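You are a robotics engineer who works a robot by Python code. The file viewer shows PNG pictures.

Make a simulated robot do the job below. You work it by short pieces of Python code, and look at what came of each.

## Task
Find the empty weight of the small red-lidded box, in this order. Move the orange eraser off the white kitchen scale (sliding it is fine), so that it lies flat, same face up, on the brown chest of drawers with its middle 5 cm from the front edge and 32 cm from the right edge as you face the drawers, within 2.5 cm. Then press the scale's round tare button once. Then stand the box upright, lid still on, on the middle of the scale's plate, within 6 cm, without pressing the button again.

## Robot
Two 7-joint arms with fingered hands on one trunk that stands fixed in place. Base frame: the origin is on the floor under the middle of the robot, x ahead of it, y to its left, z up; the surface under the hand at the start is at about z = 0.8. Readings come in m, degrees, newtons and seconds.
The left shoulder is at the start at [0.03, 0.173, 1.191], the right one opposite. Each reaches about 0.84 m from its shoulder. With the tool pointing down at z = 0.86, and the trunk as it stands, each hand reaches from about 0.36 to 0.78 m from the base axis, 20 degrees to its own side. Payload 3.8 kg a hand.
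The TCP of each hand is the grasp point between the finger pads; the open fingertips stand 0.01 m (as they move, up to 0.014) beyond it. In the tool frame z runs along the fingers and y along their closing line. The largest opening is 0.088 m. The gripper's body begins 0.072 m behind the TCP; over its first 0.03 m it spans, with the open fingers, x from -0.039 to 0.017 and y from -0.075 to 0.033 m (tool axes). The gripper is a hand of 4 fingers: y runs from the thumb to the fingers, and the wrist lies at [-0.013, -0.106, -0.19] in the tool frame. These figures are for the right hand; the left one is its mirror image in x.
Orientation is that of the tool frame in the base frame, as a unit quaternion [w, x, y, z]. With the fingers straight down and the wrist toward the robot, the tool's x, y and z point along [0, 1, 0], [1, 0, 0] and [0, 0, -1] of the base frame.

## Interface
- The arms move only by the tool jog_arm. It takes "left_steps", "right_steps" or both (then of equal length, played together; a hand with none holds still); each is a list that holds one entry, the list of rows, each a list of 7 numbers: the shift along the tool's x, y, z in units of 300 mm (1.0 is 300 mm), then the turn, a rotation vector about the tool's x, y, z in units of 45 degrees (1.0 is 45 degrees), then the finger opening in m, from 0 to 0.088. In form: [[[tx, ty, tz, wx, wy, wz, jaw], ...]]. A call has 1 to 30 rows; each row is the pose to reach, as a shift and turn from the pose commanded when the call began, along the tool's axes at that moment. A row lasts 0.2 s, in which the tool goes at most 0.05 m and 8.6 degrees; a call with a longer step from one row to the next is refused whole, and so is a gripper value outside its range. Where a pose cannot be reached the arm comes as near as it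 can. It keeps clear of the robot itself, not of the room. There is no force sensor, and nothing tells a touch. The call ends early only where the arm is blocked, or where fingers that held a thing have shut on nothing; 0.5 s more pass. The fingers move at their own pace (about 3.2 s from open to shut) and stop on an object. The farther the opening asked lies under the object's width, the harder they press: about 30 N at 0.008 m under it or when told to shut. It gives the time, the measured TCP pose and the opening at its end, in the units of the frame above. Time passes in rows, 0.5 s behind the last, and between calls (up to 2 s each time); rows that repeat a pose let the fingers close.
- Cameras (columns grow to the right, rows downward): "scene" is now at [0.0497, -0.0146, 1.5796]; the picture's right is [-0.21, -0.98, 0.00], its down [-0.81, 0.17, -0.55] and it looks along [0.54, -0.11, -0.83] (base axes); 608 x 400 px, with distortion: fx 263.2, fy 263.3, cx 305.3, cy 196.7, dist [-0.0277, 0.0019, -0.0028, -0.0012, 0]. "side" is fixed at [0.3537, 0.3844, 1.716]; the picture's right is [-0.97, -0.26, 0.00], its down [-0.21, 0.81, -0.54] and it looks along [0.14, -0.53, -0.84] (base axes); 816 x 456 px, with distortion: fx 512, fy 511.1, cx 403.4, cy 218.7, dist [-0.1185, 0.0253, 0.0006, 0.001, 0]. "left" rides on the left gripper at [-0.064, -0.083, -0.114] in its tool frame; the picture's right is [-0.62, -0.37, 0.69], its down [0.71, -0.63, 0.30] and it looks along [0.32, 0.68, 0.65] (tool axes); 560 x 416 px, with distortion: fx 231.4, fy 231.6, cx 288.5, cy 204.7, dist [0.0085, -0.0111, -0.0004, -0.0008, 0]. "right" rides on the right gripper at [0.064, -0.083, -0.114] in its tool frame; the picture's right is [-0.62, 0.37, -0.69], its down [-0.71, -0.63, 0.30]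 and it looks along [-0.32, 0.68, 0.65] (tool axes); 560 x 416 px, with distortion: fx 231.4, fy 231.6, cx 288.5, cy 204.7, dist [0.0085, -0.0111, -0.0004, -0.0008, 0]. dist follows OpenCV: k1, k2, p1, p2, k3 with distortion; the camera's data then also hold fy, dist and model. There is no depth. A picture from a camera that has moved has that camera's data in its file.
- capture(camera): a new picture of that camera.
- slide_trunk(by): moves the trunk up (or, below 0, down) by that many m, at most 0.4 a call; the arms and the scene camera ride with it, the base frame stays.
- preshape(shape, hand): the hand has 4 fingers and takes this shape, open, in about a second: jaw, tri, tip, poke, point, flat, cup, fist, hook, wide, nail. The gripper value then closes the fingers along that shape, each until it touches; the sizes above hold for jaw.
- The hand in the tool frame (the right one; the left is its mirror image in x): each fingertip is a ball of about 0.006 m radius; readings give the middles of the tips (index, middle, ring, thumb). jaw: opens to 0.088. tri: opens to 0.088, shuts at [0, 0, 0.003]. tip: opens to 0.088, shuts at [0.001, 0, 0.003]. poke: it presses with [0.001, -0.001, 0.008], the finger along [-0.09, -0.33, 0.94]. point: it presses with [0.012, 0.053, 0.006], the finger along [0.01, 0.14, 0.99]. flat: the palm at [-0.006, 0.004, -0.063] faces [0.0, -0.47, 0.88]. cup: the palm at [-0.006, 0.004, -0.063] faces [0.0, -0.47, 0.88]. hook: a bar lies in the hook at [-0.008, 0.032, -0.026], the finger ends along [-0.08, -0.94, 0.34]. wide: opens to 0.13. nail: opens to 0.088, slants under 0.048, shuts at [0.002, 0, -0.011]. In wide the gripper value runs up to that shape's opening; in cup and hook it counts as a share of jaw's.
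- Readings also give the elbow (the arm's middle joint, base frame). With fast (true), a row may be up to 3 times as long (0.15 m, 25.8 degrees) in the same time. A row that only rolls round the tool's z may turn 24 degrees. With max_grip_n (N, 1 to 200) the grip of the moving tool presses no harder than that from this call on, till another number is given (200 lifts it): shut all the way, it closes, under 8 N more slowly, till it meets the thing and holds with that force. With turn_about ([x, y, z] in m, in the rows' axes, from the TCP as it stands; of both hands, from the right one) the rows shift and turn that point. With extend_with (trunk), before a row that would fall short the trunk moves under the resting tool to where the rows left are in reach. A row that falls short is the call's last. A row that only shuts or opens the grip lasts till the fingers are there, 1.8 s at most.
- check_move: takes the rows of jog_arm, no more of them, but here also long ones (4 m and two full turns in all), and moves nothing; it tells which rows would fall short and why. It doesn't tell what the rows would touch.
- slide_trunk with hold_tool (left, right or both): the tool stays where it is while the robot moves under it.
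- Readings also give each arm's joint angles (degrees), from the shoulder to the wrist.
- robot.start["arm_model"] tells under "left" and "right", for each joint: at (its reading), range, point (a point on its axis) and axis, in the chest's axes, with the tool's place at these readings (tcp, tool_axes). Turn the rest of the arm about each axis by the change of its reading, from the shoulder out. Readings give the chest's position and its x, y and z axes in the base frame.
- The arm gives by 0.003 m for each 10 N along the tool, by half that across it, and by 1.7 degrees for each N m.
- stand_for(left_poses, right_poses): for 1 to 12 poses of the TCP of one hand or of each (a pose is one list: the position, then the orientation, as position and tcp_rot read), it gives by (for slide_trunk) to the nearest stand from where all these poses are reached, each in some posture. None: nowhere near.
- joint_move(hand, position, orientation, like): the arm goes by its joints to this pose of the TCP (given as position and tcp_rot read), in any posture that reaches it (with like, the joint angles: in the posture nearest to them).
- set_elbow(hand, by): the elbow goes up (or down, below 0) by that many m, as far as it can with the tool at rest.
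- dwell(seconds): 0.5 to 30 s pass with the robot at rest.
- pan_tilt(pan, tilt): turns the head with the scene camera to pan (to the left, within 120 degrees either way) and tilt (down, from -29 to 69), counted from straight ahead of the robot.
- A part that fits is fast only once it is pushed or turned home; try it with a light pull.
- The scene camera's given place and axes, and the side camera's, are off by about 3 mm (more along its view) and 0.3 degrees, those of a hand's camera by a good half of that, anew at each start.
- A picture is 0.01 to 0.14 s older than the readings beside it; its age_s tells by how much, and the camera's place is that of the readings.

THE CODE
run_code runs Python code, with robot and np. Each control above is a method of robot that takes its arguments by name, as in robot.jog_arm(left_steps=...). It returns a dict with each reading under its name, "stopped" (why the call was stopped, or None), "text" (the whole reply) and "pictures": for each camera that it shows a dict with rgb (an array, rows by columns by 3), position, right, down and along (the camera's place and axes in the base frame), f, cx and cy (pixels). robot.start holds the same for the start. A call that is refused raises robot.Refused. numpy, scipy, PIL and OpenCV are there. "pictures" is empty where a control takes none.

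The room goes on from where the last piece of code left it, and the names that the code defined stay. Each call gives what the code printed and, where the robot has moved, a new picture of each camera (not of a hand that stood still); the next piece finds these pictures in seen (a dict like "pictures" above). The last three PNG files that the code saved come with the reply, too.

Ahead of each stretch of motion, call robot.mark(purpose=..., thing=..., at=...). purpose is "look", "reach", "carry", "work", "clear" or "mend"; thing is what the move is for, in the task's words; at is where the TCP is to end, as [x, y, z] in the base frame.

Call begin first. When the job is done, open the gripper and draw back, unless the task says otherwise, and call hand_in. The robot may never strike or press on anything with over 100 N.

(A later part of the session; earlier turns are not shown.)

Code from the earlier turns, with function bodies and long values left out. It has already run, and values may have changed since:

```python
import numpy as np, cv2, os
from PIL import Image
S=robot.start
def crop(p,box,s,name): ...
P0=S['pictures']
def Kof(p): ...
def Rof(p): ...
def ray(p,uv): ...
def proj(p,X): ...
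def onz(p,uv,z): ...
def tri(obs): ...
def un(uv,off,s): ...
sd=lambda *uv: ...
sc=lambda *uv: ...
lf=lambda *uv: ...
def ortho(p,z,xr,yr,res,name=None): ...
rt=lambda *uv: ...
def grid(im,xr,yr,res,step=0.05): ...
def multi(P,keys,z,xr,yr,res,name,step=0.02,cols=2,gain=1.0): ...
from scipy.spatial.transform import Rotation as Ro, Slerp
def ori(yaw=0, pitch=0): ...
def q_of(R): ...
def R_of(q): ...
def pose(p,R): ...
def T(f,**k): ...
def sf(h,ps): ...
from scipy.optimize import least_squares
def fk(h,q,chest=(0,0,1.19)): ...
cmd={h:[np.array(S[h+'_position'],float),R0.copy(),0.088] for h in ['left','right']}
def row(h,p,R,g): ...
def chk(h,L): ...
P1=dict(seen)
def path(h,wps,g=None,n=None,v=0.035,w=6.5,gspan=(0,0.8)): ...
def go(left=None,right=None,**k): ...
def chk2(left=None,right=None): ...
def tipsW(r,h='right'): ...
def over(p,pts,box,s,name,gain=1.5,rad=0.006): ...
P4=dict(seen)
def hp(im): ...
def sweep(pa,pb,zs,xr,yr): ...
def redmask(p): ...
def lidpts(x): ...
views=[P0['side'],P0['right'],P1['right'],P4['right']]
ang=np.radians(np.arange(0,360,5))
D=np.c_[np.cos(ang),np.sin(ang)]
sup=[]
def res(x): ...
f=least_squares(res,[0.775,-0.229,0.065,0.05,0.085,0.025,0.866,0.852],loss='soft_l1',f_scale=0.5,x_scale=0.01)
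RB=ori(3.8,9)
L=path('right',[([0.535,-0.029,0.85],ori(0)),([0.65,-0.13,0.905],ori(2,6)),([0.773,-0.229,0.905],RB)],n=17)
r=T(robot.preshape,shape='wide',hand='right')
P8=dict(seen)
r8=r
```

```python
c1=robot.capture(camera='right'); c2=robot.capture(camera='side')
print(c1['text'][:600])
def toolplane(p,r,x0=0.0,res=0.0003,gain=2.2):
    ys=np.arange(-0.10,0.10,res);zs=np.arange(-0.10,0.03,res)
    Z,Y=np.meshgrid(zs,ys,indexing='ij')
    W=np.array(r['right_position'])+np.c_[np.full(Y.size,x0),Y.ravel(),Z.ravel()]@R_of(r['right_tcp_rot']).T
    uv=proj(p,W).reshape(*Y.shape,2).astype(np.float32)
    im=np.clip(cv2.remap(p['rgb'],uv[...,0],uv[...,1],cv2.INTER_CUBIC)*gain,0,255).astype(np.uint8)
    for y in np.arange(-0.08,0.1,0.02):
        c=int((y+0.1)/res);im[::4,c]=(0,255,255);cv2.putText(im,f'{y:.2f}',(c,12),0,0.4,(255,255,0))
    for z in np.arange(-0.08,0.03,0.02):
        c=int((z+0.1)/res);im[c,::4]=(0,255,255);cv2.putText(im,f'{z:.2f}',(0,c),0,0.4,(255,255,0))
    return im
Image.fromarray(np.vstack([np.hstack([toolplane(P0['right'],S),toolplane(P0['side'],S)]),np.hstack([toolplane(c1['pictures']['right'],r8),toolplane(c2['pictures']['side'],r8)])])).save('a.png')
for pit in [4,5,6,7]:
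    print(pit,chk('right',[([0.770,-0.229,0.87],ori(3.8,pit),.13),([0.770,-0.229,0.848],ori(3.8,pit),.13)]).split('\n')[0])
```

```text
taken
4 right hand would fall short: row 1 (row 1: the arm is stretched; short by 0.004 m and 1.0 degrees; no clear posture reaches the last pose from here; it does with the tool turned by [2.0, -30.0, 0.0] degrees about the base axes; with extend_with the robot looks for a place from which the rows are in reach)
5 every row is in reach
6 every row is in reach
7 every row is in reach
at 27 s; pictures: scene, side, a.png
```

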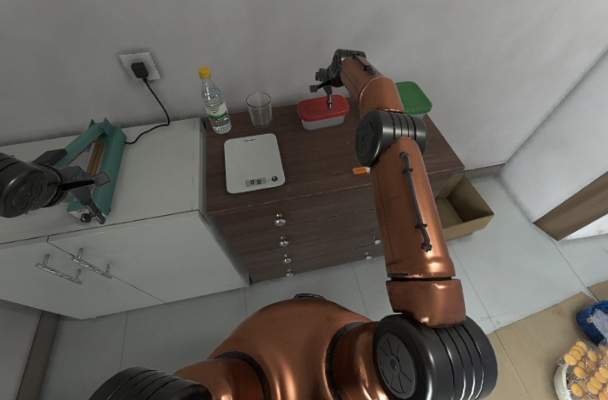

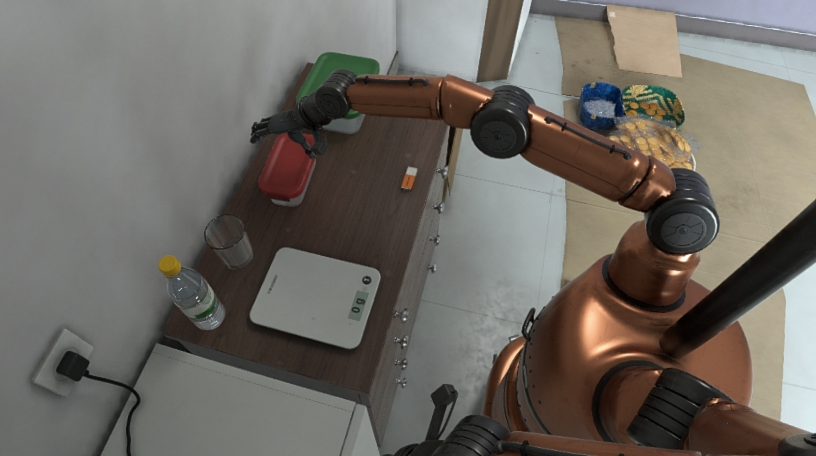

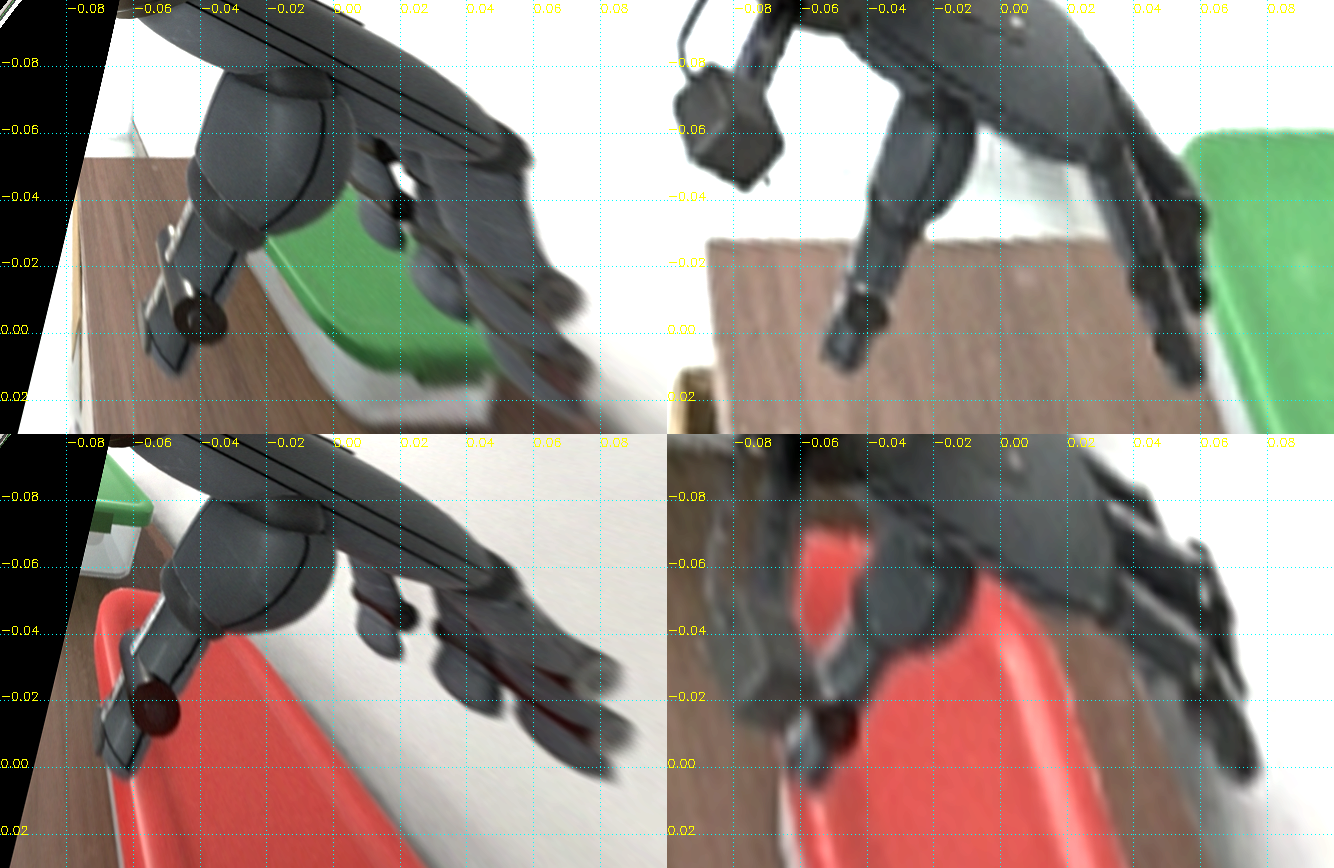

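```python
robot.mark(purpose='reach',thing='small red-lidded box',at=[0.769,-0.229,0.849])
RB=ori(3.8,6)
L=path('right',[([0.769,-0.229,0.849],RB)],n=7)
L+=[(L[-1][0],RB,0.085)]
r=go(right=L,max_grip_n=12)
print(tipsW(r).round(4))
```

```text
stopped: None t 29.4 chest [-0.0004, 0.0009, 1.0408]
right cmd [ 0.769 -0.229  0.849] got [0.7688, -0.2275, 0.8517] rot err [-0.41  0.03 -0.01] w 0.1159 
 tips [[0.0055, 0.0555, -0.0018], [-0.0093, 0.0572, -0.0024], [-0.0243, 0.0556, -0.0019], [-0.0003, -0.0687, -0.0111]] 
 q [5.3, 75.5, -7.2, 27.8, -3.8, 32.0, -13.6] elbow [0.3509, -0.2211, 1.0694]
[[ 0.8233 -0.2184  0.8597]
 [ 0.8259 -0.233   0.8605]
 [ 0.8253 -0.2481  0.8598]
 [ 0.6995 -0.2324  0.8551]]
at 29 s; pictures: scene, right, side
```

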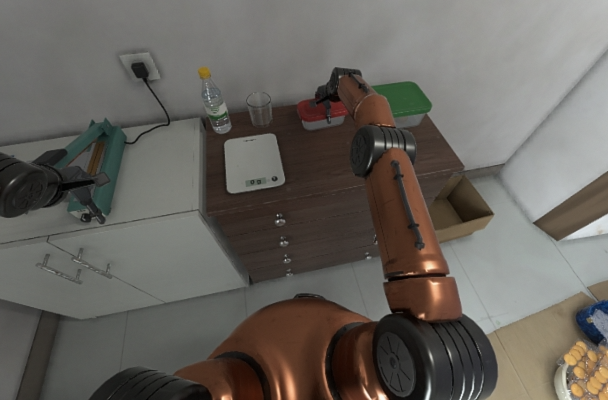

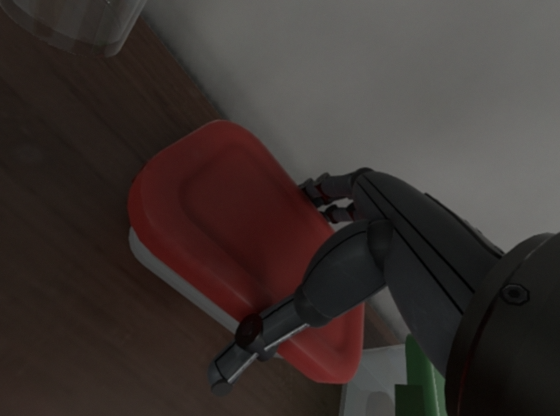

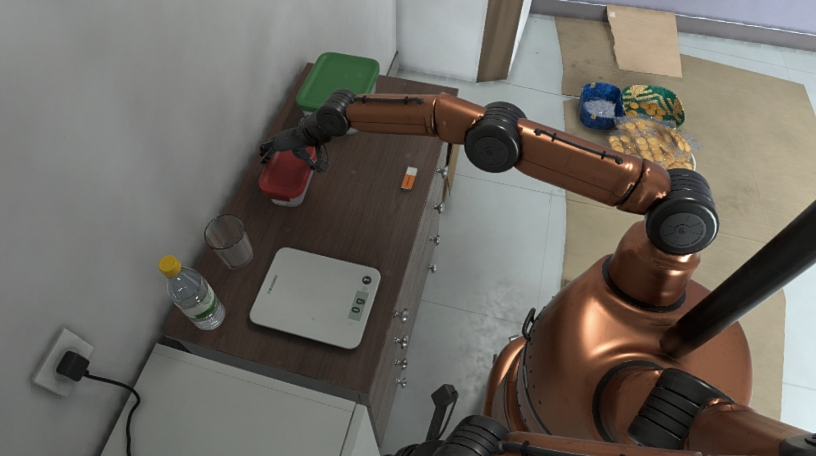

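```python
P9=dict(seen); r9=r
def boxsec(im,r,x0=0.7195,x1=0.8185,zt=0.867,zb=0.851,res=0.0003):
    W=np.array([[x0,-0.233,zb],[x0,-0.233,zt],[x1,-0.227,zt],[x1,-0.227,zb]])
    t=(W-r['right_position'])@R_of(r['right_tcp_rot'])
    cv2.polylines(im,[((t[:,1:]+0.1)/res).astype(np.int32)],True,(0,255,0),1); return im
Image.fromarray(np.hstack([boxsec(toolplane(P9['right'],r),r),boxsec(toolplane(P9['side'],r),r)])).save('a.png')
over(P9['right'],tipsW(r),(170,160,400,410),4,'b.png',gain=2.2)
multi(P9,[P8['right'],'right'],0.866,(0.69,0.85),(-0.33,-0.13),0.0003,'c.png',gain=1.8)
```

```text
at 29 s; pictures: a.png, b.png, c.png
```

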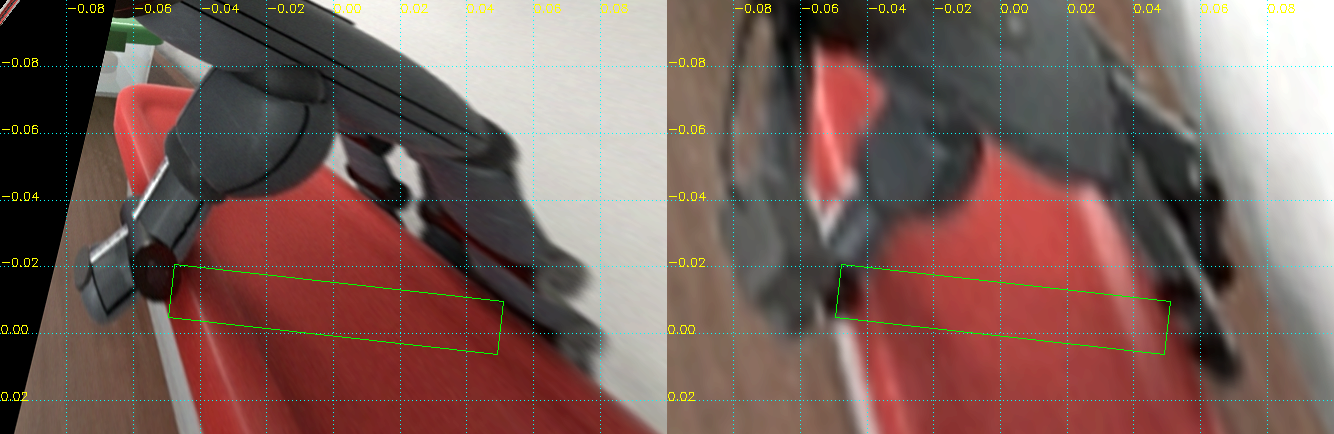

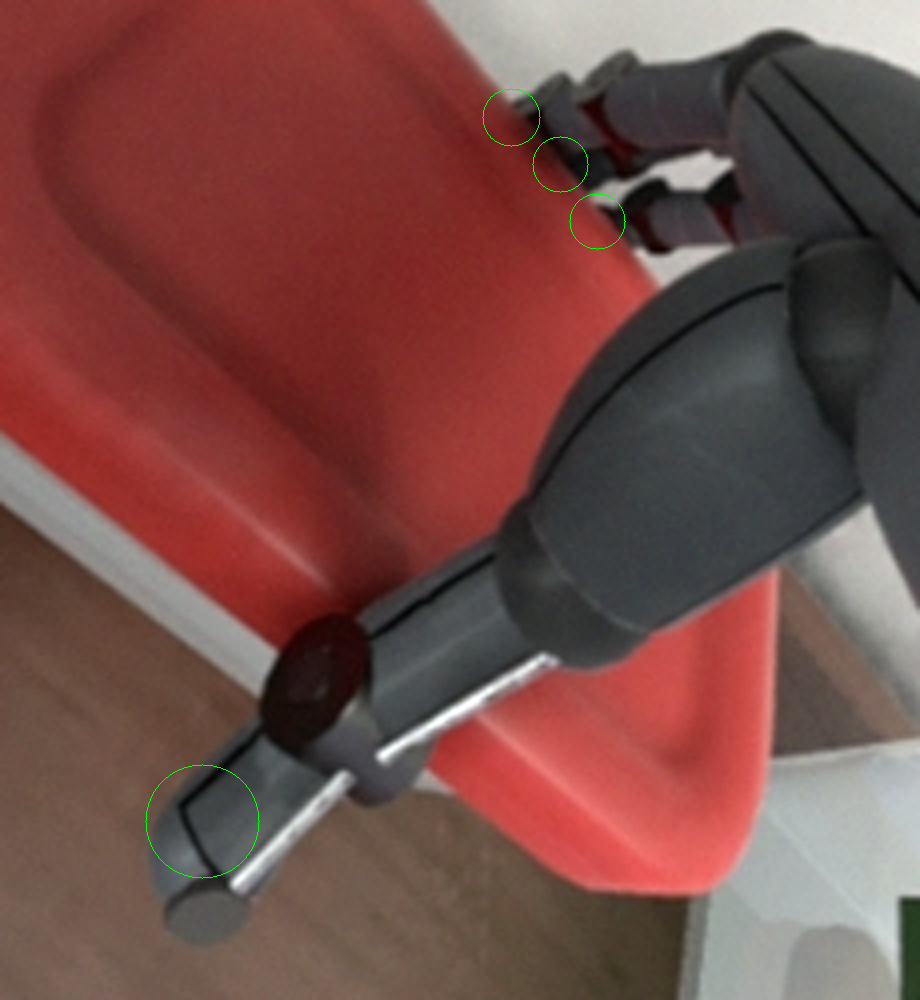

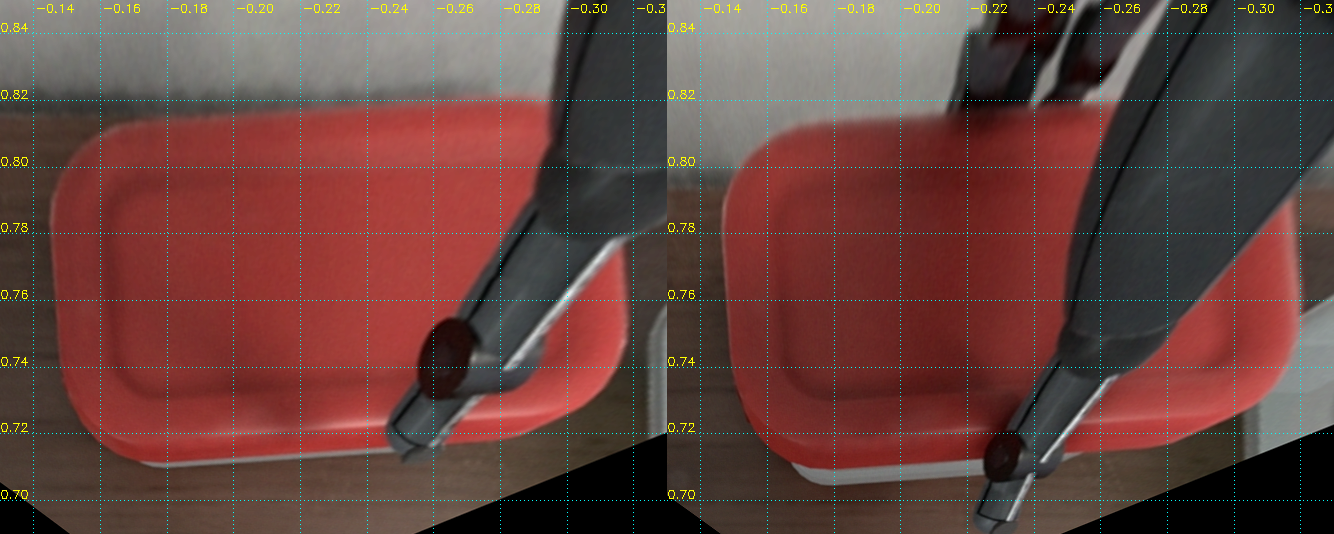

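```python
robot.mark(purpose='carry',thing='small red-lidded box',at=[0.63,0.031,0.866])
L=path('right',[([0.766,-0.229,0.872],RB)],n=6)
r=go(right=L)
print(tipsW(r).round(4))
```

```text
stopped: None t 31.1 chest [-0.0003, 0.001, 1.0409]
right cmd [ 0.766 -0.229  0.872] got [0.7663, -0.2283, 0.8758] rot err [-0.25  0.04 -0.01] w 0.0907 
 tips [[0.0043, 0.0458, 0.0029], [-0.0085, 0.0469, 0.0037], [-0.023, 0.0484, 0.0012], [-0.0004, -0.0528, -0.0007]] 
 q [4.3, 71.6, -7.6, 31.4, -4.1, 32.4, -12.9] elbow [0.3446, -0.2263, 1.095]
[[ 0.8118 -0.221   0.8779]
 [ 0.8138 -0.2337  0.8772]
 [ 0.816  -0.248   0.8799]
 [ 0.7139 -0.2322  0.8707]]
at 31 s; pictures: scene, right, side
```

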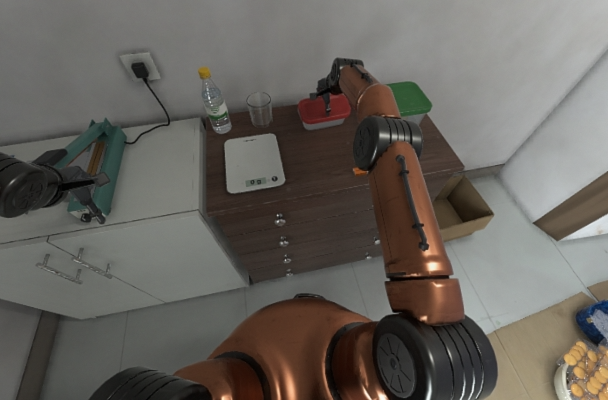

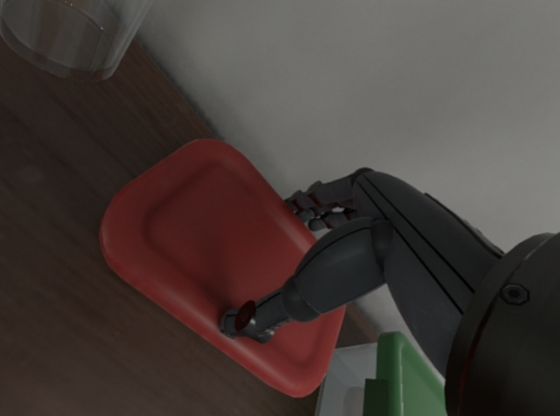

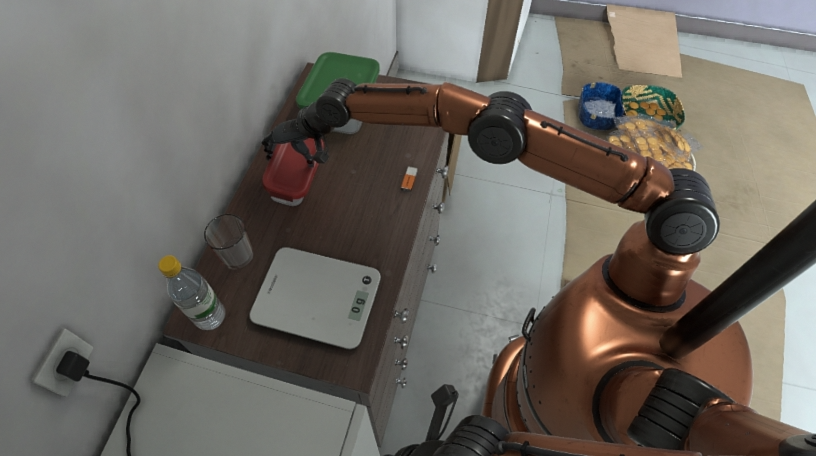

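```python
P10=dict(seen); r10=r
over(P10['right'],tipsW(r),(90,120,400,410),3,'a.png',gain=2.2)
Image.fromarray(np.hstack([cv2.resize(np.clip(P['side']['rgb'][100:220,240:350]*1.6,0,255).astype(np.uint8),None,fx=6,fy=6,interpolation=cv2.INTER_CUBIC) for P in (P9,P10)])).save('b.png')
Image.fromarray(np.hstack([cv2.resize(np.clip(P['scene']['rgb'][70:145,285:365]*1.6,0,255).astype(np.uint8),None,fx=8,fy=8,interpolation=cv2.INTER_CUBIC) for P in (P8,P10)])).save('c.png')
```

```text
at 31 s; pictures: a.png, b.png, c.png
```

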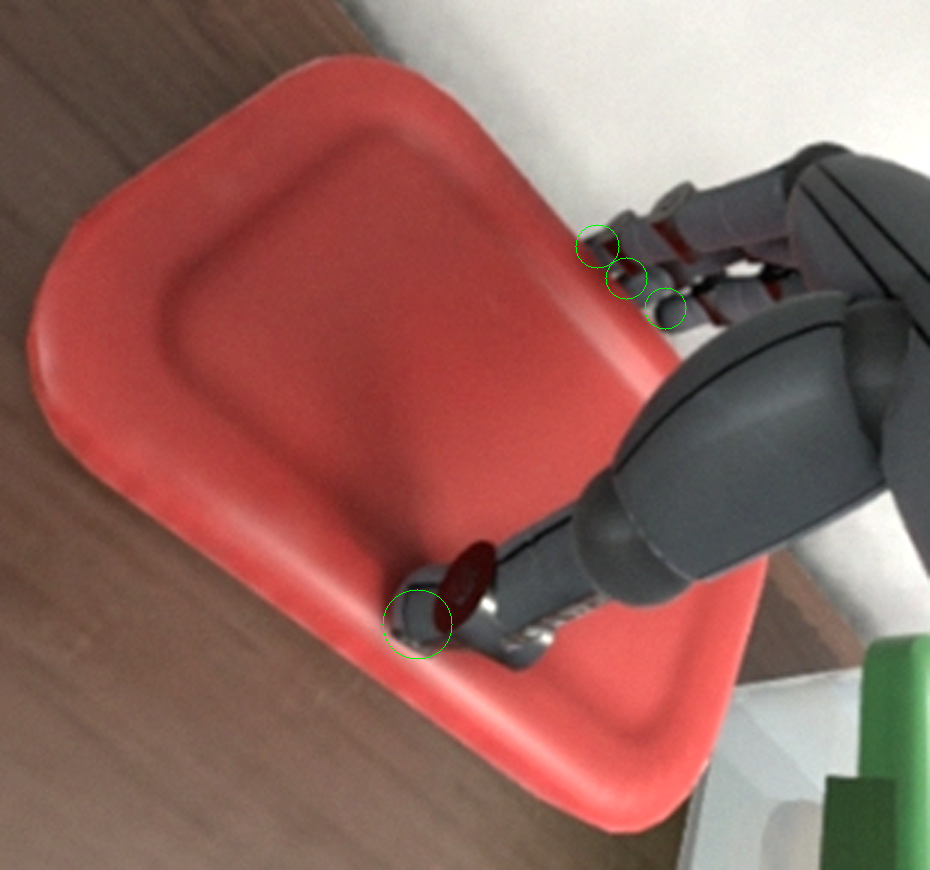

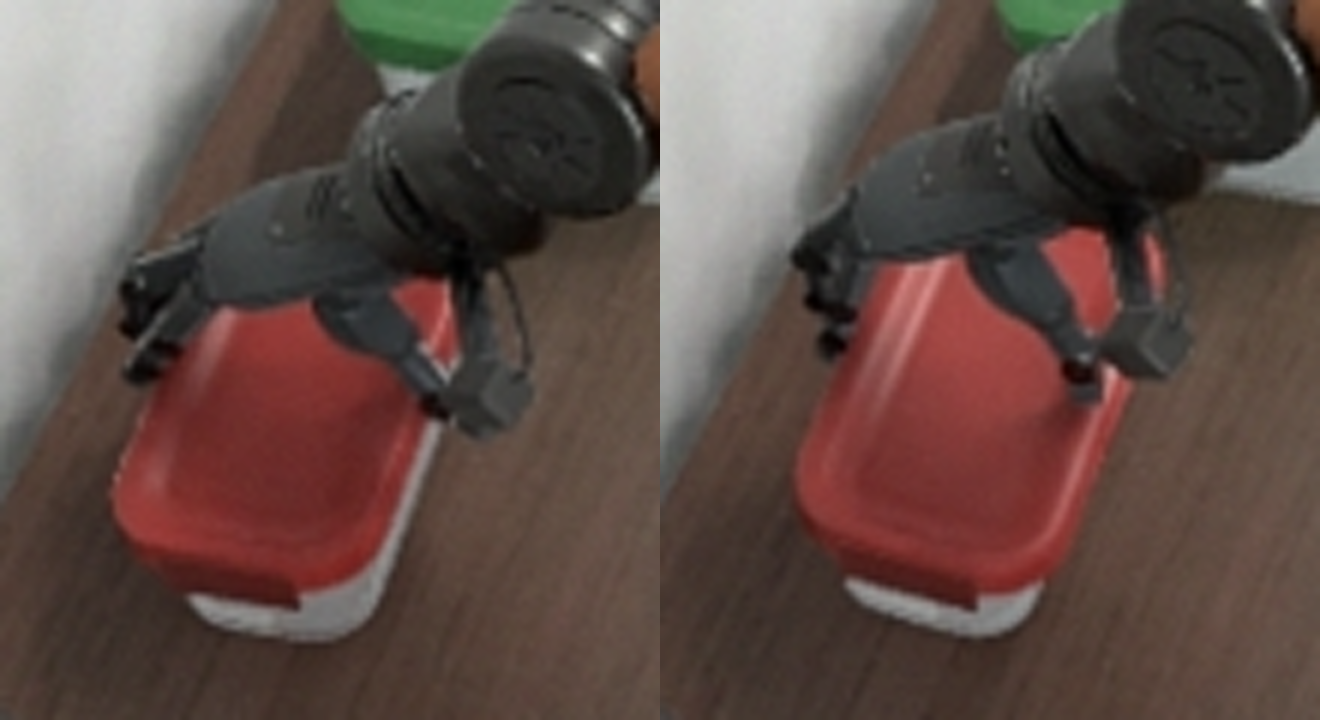

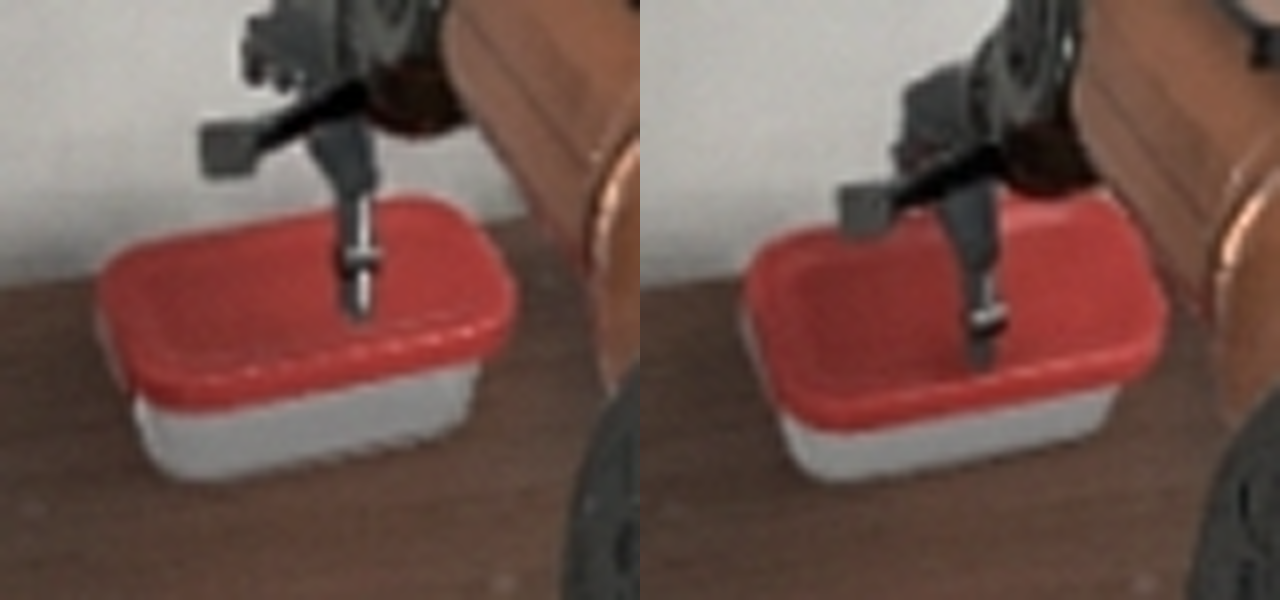

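```python
Image.fromarray(np.hstack([toolplane(P10['right'],r10),toolplane(P10['side'],r10)])).save('a.png')
robot.mark(purpose='mend',thing='small red-lidded box',at=[0.768,-0.229,0.875])
L=[(np.array([x,-0.229,z]),RB,g) for x,z,g in [(0.767,0.875,0.096),(0.768,0.876,0.102),(0.768,0.876,0.108),(0.768,0.875,0.114),(0.768,0.875,0.120)]]
r=go(right=L)
print(tipsW(r).round(4))
```

```text
stopped: None t 33.4 chest [0.0001, 0.0008, 1.0408]
right cmd [ 0.768 -0.229  0.875] got [0.7687, -0.2291, 0.8757] rot err [-0.25  0.04 -0.01] w 0.1193 
 tips [[0.0052, 0.0659, -0.0077], [-0.0092, 0.0664, -0.0069], [-0.0231, 0.0657, -0.0099], [0.0, -0.0659, -0.0078]] 
 q [4.4, 72.8, -7.5, 28.8, -4.0, 34.0, -13.0] elbow [0.3485, -0.2228, 1.0884]
[[ 0.8329 -0.2196  0.8905]
 [ 0.8344 -0.2339  0.8898]
 [ 0.8343 -0.2479  0.8927]
 [ 0.7025 -0.2335  0.8763]]
at 33 s; pictures: scene, right, side, a.png
```

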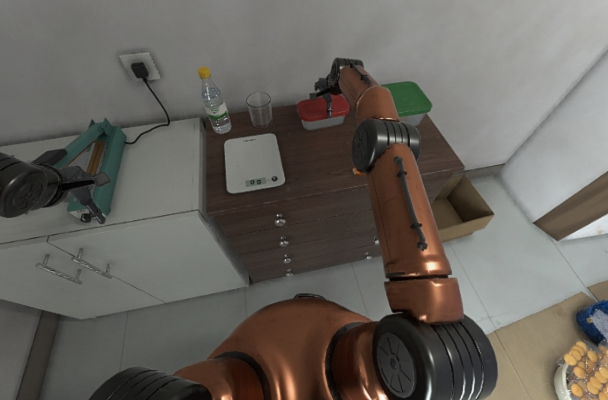

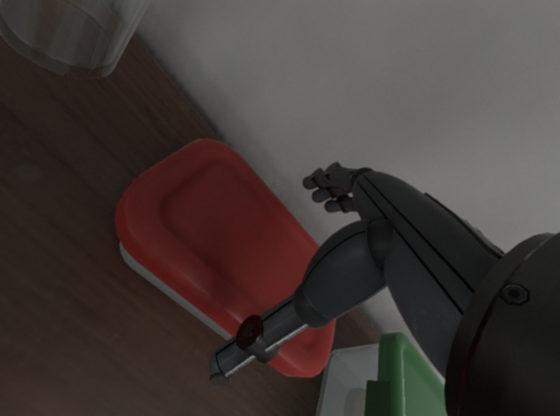

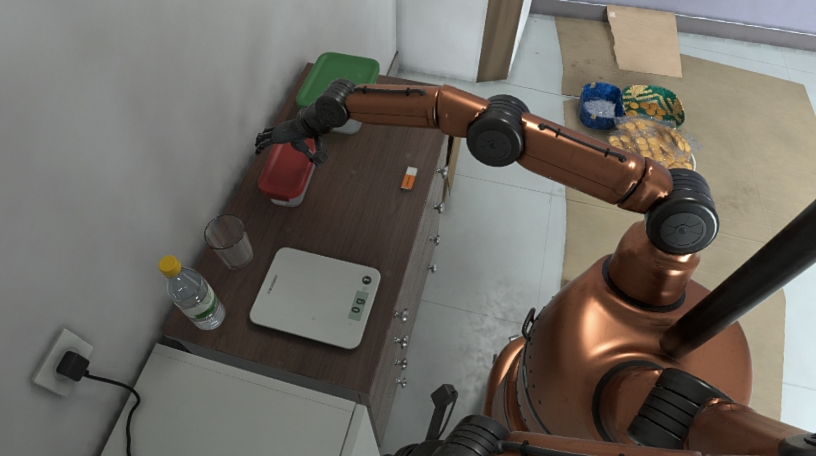

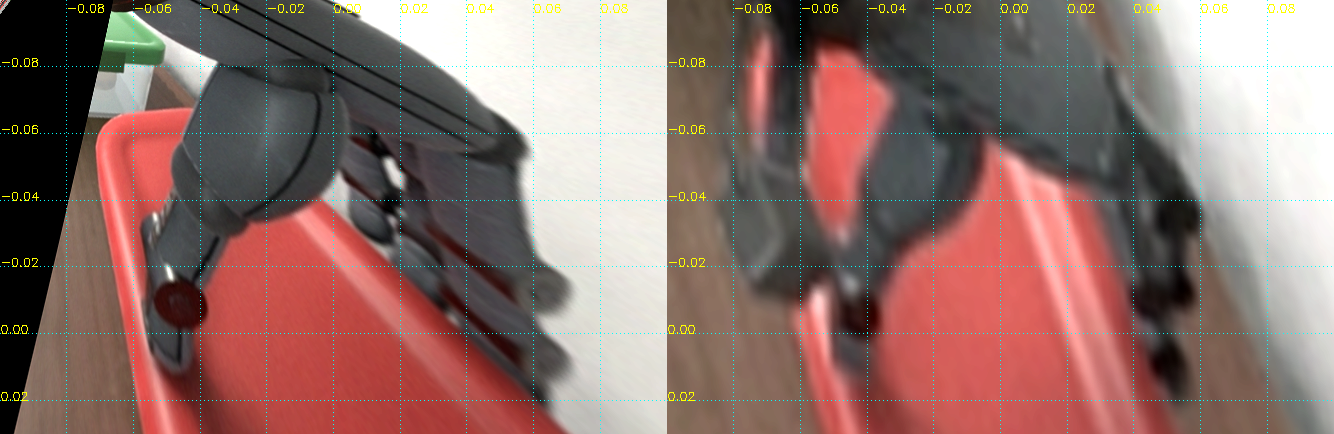

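```python
P11=dict(seen); r11=r
multi(P11,[P9['right'],'right'],0.866,(0.69,0.85),(-0.33,-0.13),0.0003,'c.png',gain=1.8)
Image.fromarray(np.hstack([boxsec(toolplane(P11['right'],r),r),boxsec(toolplane(P11['side'],r),r)])).save('a.png')
for x,pit in [(0.763,4),(0.761,3),(0.759,2),(0.755,1),(0.75,0),(0.74,0)]:
    print(x,pit,chk('right',[([x,-0.229,0.853],ori(3.8,pit),.12)]).split('\n')[0][:110])
```

```text
0.763 4 every row is in reach
0.761 3 every row is in reach
0.759 2 every row is in reach
0.755 1 every row is in reach
0.75 0 every row is in reach
0.74 0 every row is in reach
at 33 s; pictures: scene, side, c.png, a.png
```

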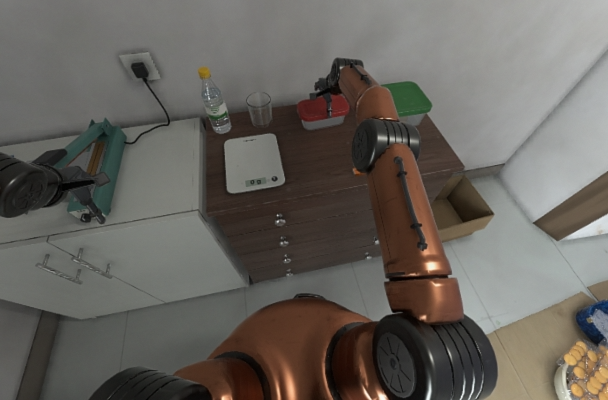

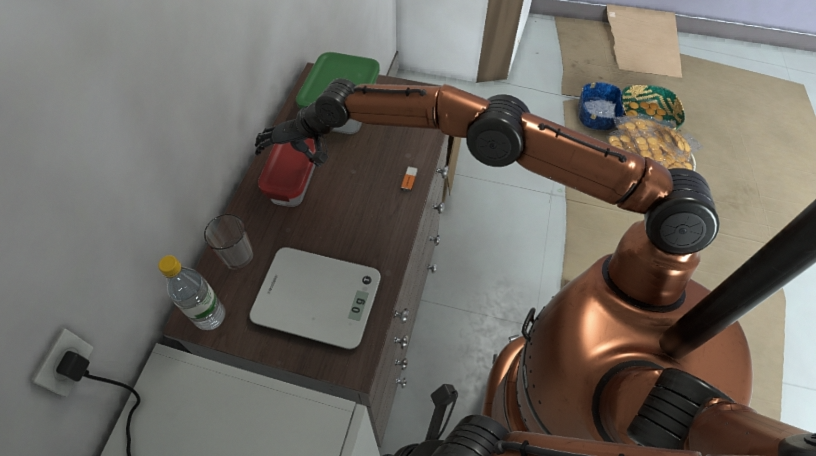

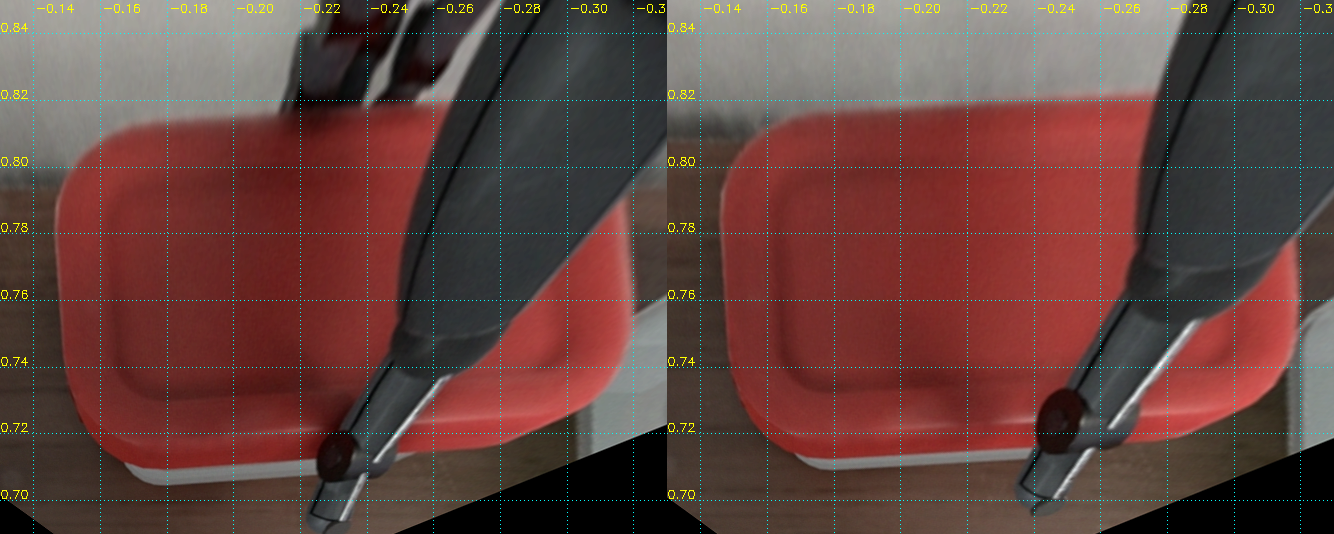

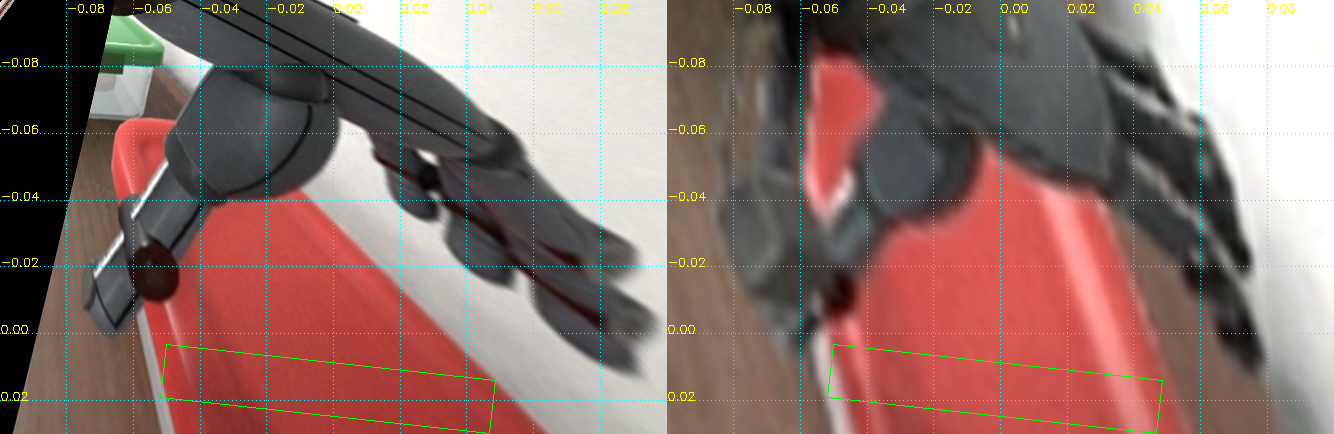

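```python
robot.mark(purpose='mend',thing='small red-lidded box',at=[0.745,-0.229,0.8575])
RB=ori(3.5,-0.5)
L=[(np.array([x,-0.229,z]),ori(3.5,p),g) for x,z,p,g in [(0.767,0.871,5.5,0.12),(0.765,0.862,4.6,0.12),(0.763,0.855,3.7,0.12),(0.760,0.852,2.7,0.12),(0.756,0.8525,1.6,0.116),(0.752,0.854,0.6,0.112),(0.748,0.856,-0.1,0.108),(0.745,0.8575,-0.5,0.108)]]
L+=[(L[-1][0],RB,0.085)]
chk2(right=L)
r=go(right=L,max_grip_n=12)
print(tipsW(r).round(4))
```

```text
every row is in reach
right fingertips at the last pose, as now bent (base frame): [[0.81, -0.22, 0.865], [0.811, -0.234, 0.864], [0.812, -0.248, 0.867], [0.679, -0.233, 0.866]]
stopped: None t 36.0 chest [-0.0, 0.0009, 1.0409]
right cmd [ 0.745  -0.229   0.8575] got [0.7463, -0.2291, 0.8576] rot err [-0.17 -0.15  0.1 ] w 0.1009 
 tips [[0.0043, 0.0547, -0.0022], [-0.0085, 0.0557, -0.0018], [-0.0226, 0.0553, -0.0026], [0.0009, -0.0522, 0.0001]] 
 q [3.8, 72.0, -9.4, 31.5, -4.9, 38.5, -10.7] elbow [0.346, -0.2196, 1.0923]
[[ 0.8007 -0.2216  0.8595]
 [ 0.8024 -0.2343  0.8591]
 [ 0.8029 -0.2484  0.8599]
 [ 0.6941 -0.2313  0.8578]]
at 36 s; pictures: scene, right, side
```

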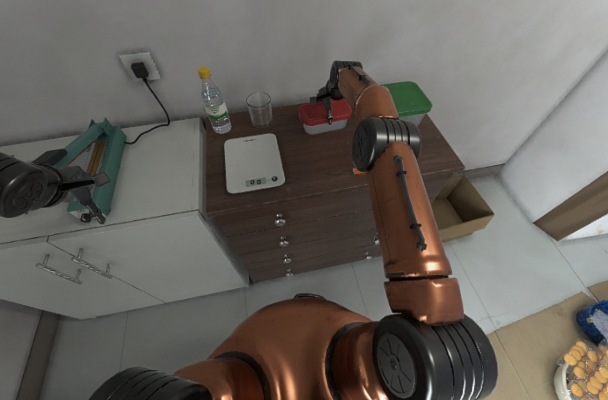

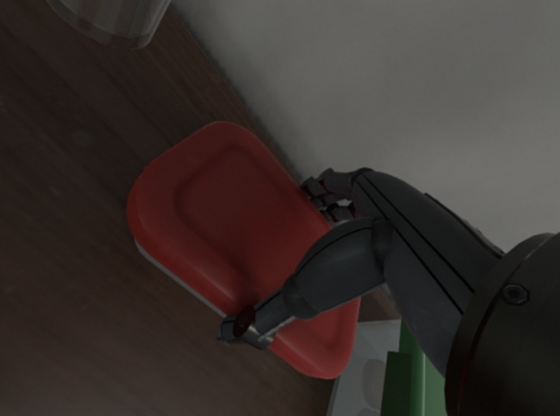

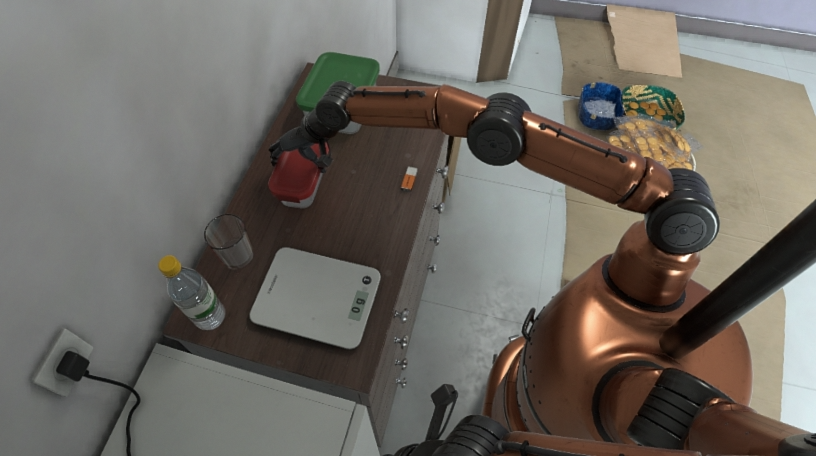

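```python
P12=dict(seen); r12=r
robot.mark(purpose='carry',thing='small red-lidded box',at=[0.625,0.032,0.872])
L=path('right',[([0.738,-0.226,0.880],RB)],n=5)
r=go(right=L)
print(tipsW(r).round(4))
```

```text
stopped: None t 37.5 chest [0.0002, 0.0009, 1.0408]
right cmd [ 0.738 -0.226  0.88 ] got [0.7391, -0.2261, 0.8801] rot err [ 0.07 -0.22  0.18] w 0.0977 
 tips [[0.0046, 0.0546, -0.0008], [-0.0102, 0.0549, 0.0002], [-0.0231, 0.0549, -0.0015], [0.0009, -0.0522, 0.0001]] 
 q [2.1, 67.0, -10.1, 38.0, -5.4, 37.3, -9.7] elbow [0.3403, -0.2199, 1.1206]
[[ 0.7933 -0.2183  0.8803]
 [ 0.7945 -0.2331  0.8794]
 [ 0.7953 -0.246   0.8811]
 [ 0.6869 -0.2282  0.8805]]
at 38 s; pictures: scene, right, side
```

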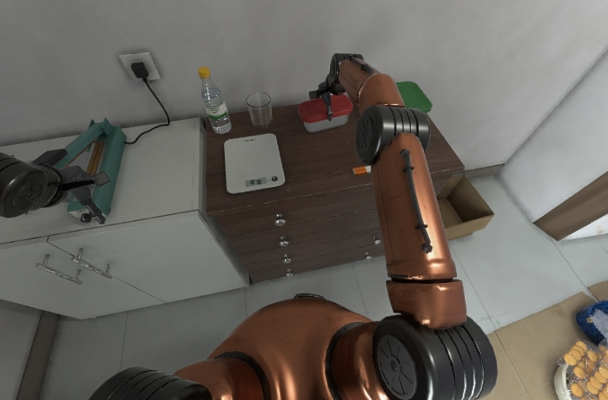

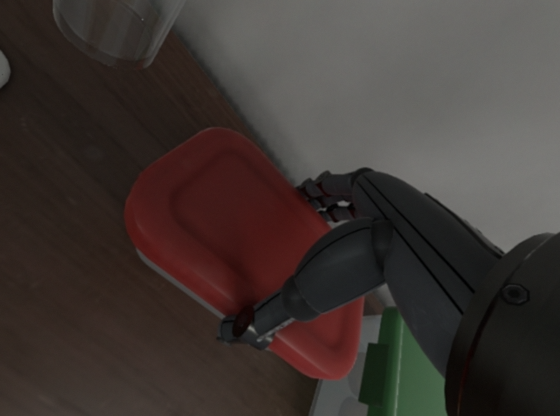

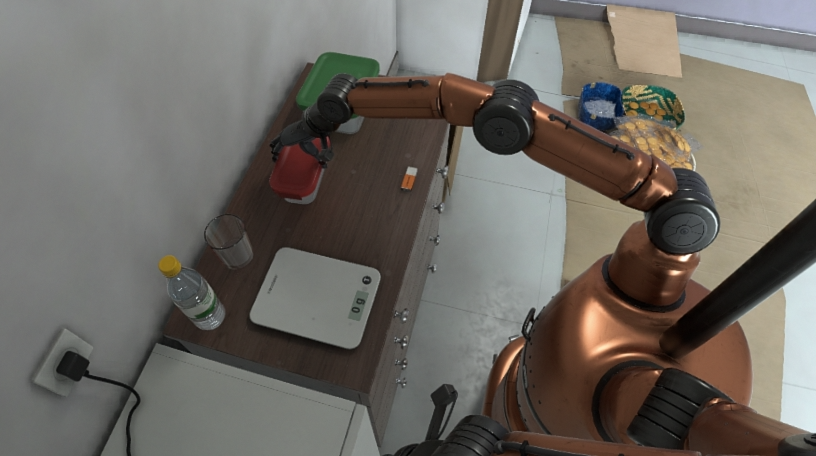

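```python
P13=dict(seen); r13=r
RS=ori(0,-0.3)
L=path('right',[([0.695,-0.185,0.897],ori(3,-0.4)),([0.645,-0.06,0.900],ori(1,-0.3)),([0.627,0.032,0.889],RS)],n=16)
chk2(right=L)
r=go(right=L)
P14=None
```

```text
every row is in reach
right fingertips at the last pose, as now bent (base frame): [[0.682, 0.037, 0.89], [0.682, 0.022, 0.889], [0.682, 0.009, 0.891], [0.575, 0.032, 0.89]]
stopped: None t 41.2 chest [0.0002, 0.0009, 1.0409]
right cmd [0.627 0.032 0.889] got [0.6273, 0.0332, 0.8906] rot err [-0.14  0.   -0.  ] w 0.0985 
 tips [[0.0046, 0.0546, -0.0008], [-0.0093, 0.0548, 0.0007], [-0.0231, 0.0549, -0.0015], [-0.0012, -0.052, 0.0001]] 
 q [-42.2, 62.1, -35.8, 76.9, -5.1, 20.2, 28.6] elbow [0.2637, -0.0453, 1.2205]
at 41 s; pictures: scene, right, side
```

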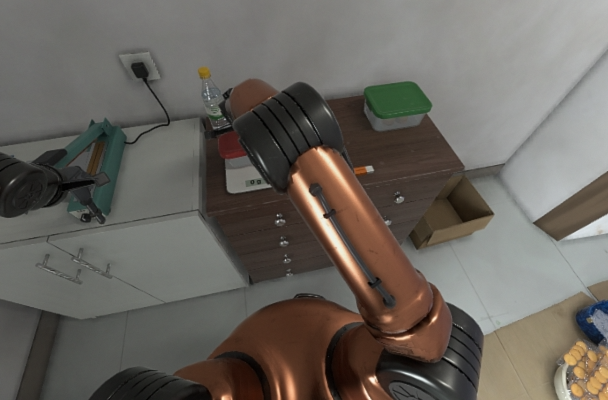

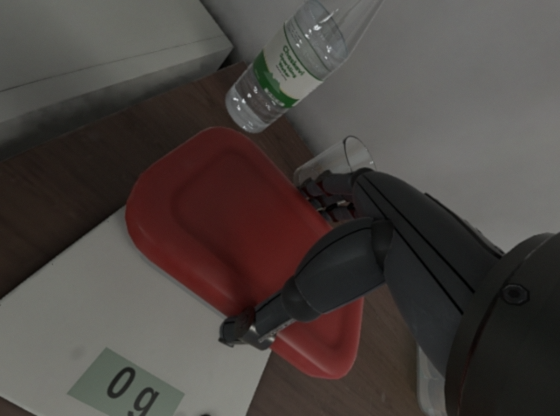

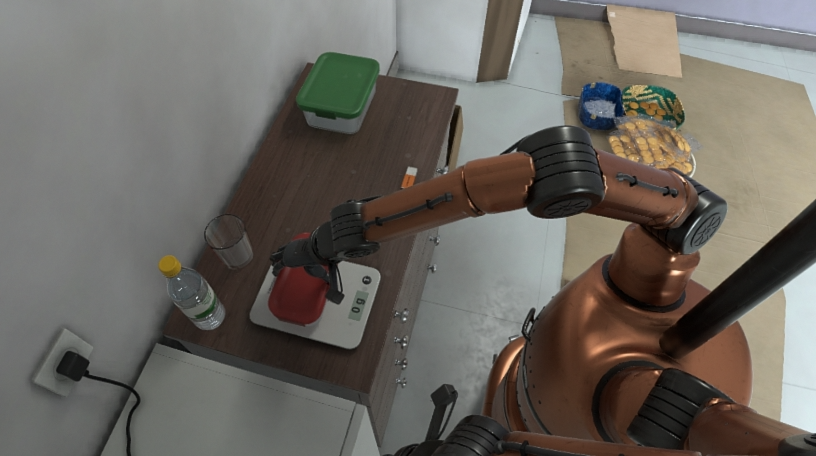

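```python
P14=dict(seen)
L=path('right',[([0.626,0.032,0.8725],RS)],n=4)
r=go(right=L)
```

```text
stopped: None t 42.3 chest [-0.0004, 0.0009, 1.0409]
right cmd [0.626  0.032  0.8725] got [0.6269, 0.0324, 0.8762] rot err [-0.3   0.16 -0.  ] w 0.1 
 tips [[0.0056, 0.0558, -0.0018], [-0.0104, 0.0551, -0.0002], [-0.0226, 0.0537, -0.0016], [0.0007, -0.0517, 0.0001]] 
 q [-41.9, 63.5, -35.9, 77.6, -4.9, 18.0, 29.1] elbow [0.2688, -0.0407, 1.2121]
at 42 s; pictures: scene, right, side
```

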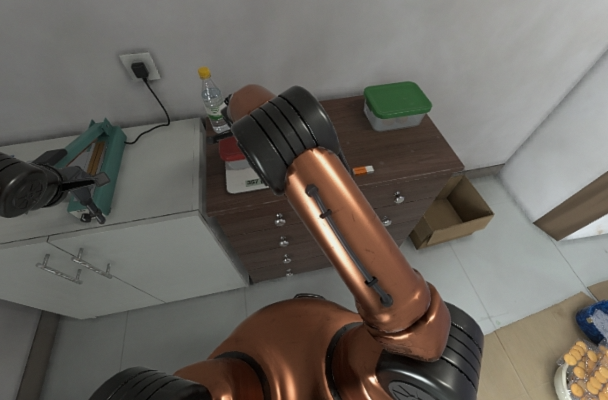

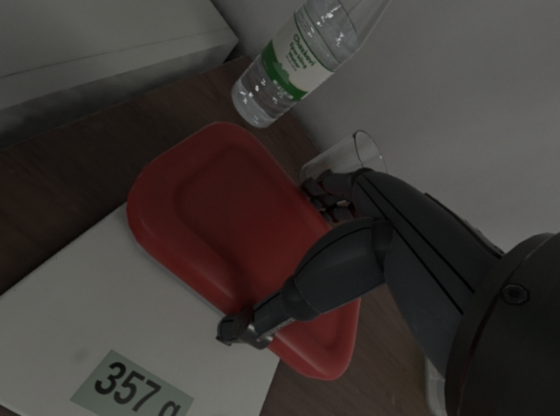

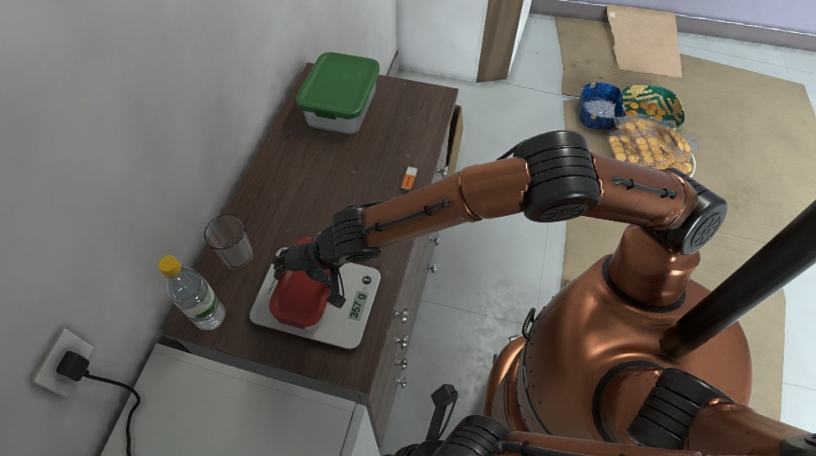

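```python
robot.mark(purpose='clear',thing='small red-lidded box',at=[0.54,-0.17,1.0])
p=cmd['right'][0].copy()
L0=[(p,RS,0.122)]
cmd['right'][2]=0.122
L=L0+path('right',[([0.624,0.030,0.925],RS),([0.54,-0.17,1.0],ori(0))],n=13)
r=go(right=L)
```

```text
stopped: None t 46.3 chest [-0.0, 0.0008, 1.0408]
right cmd [ 0.54 -0.17  1.  ] got [0.5393, -0.1697, 1.0006] rot err [0.16 0.16 0.  ] w 0.1202 
 tips [[0.0048, 0.0675, -0.0089], [-0.0103, 0.0669, -0.0072], [-0.0233, 0.0671, -0.011], [-0.0003, -0.0671, -0.0084]] 
 q [-36.9, 24.5, -38.9, 105.7, -13.4, 18.5, 10.2] elbow [0.1709, -0.2014, 1.3336]
at 46 s; pictures: scene, right, side
```

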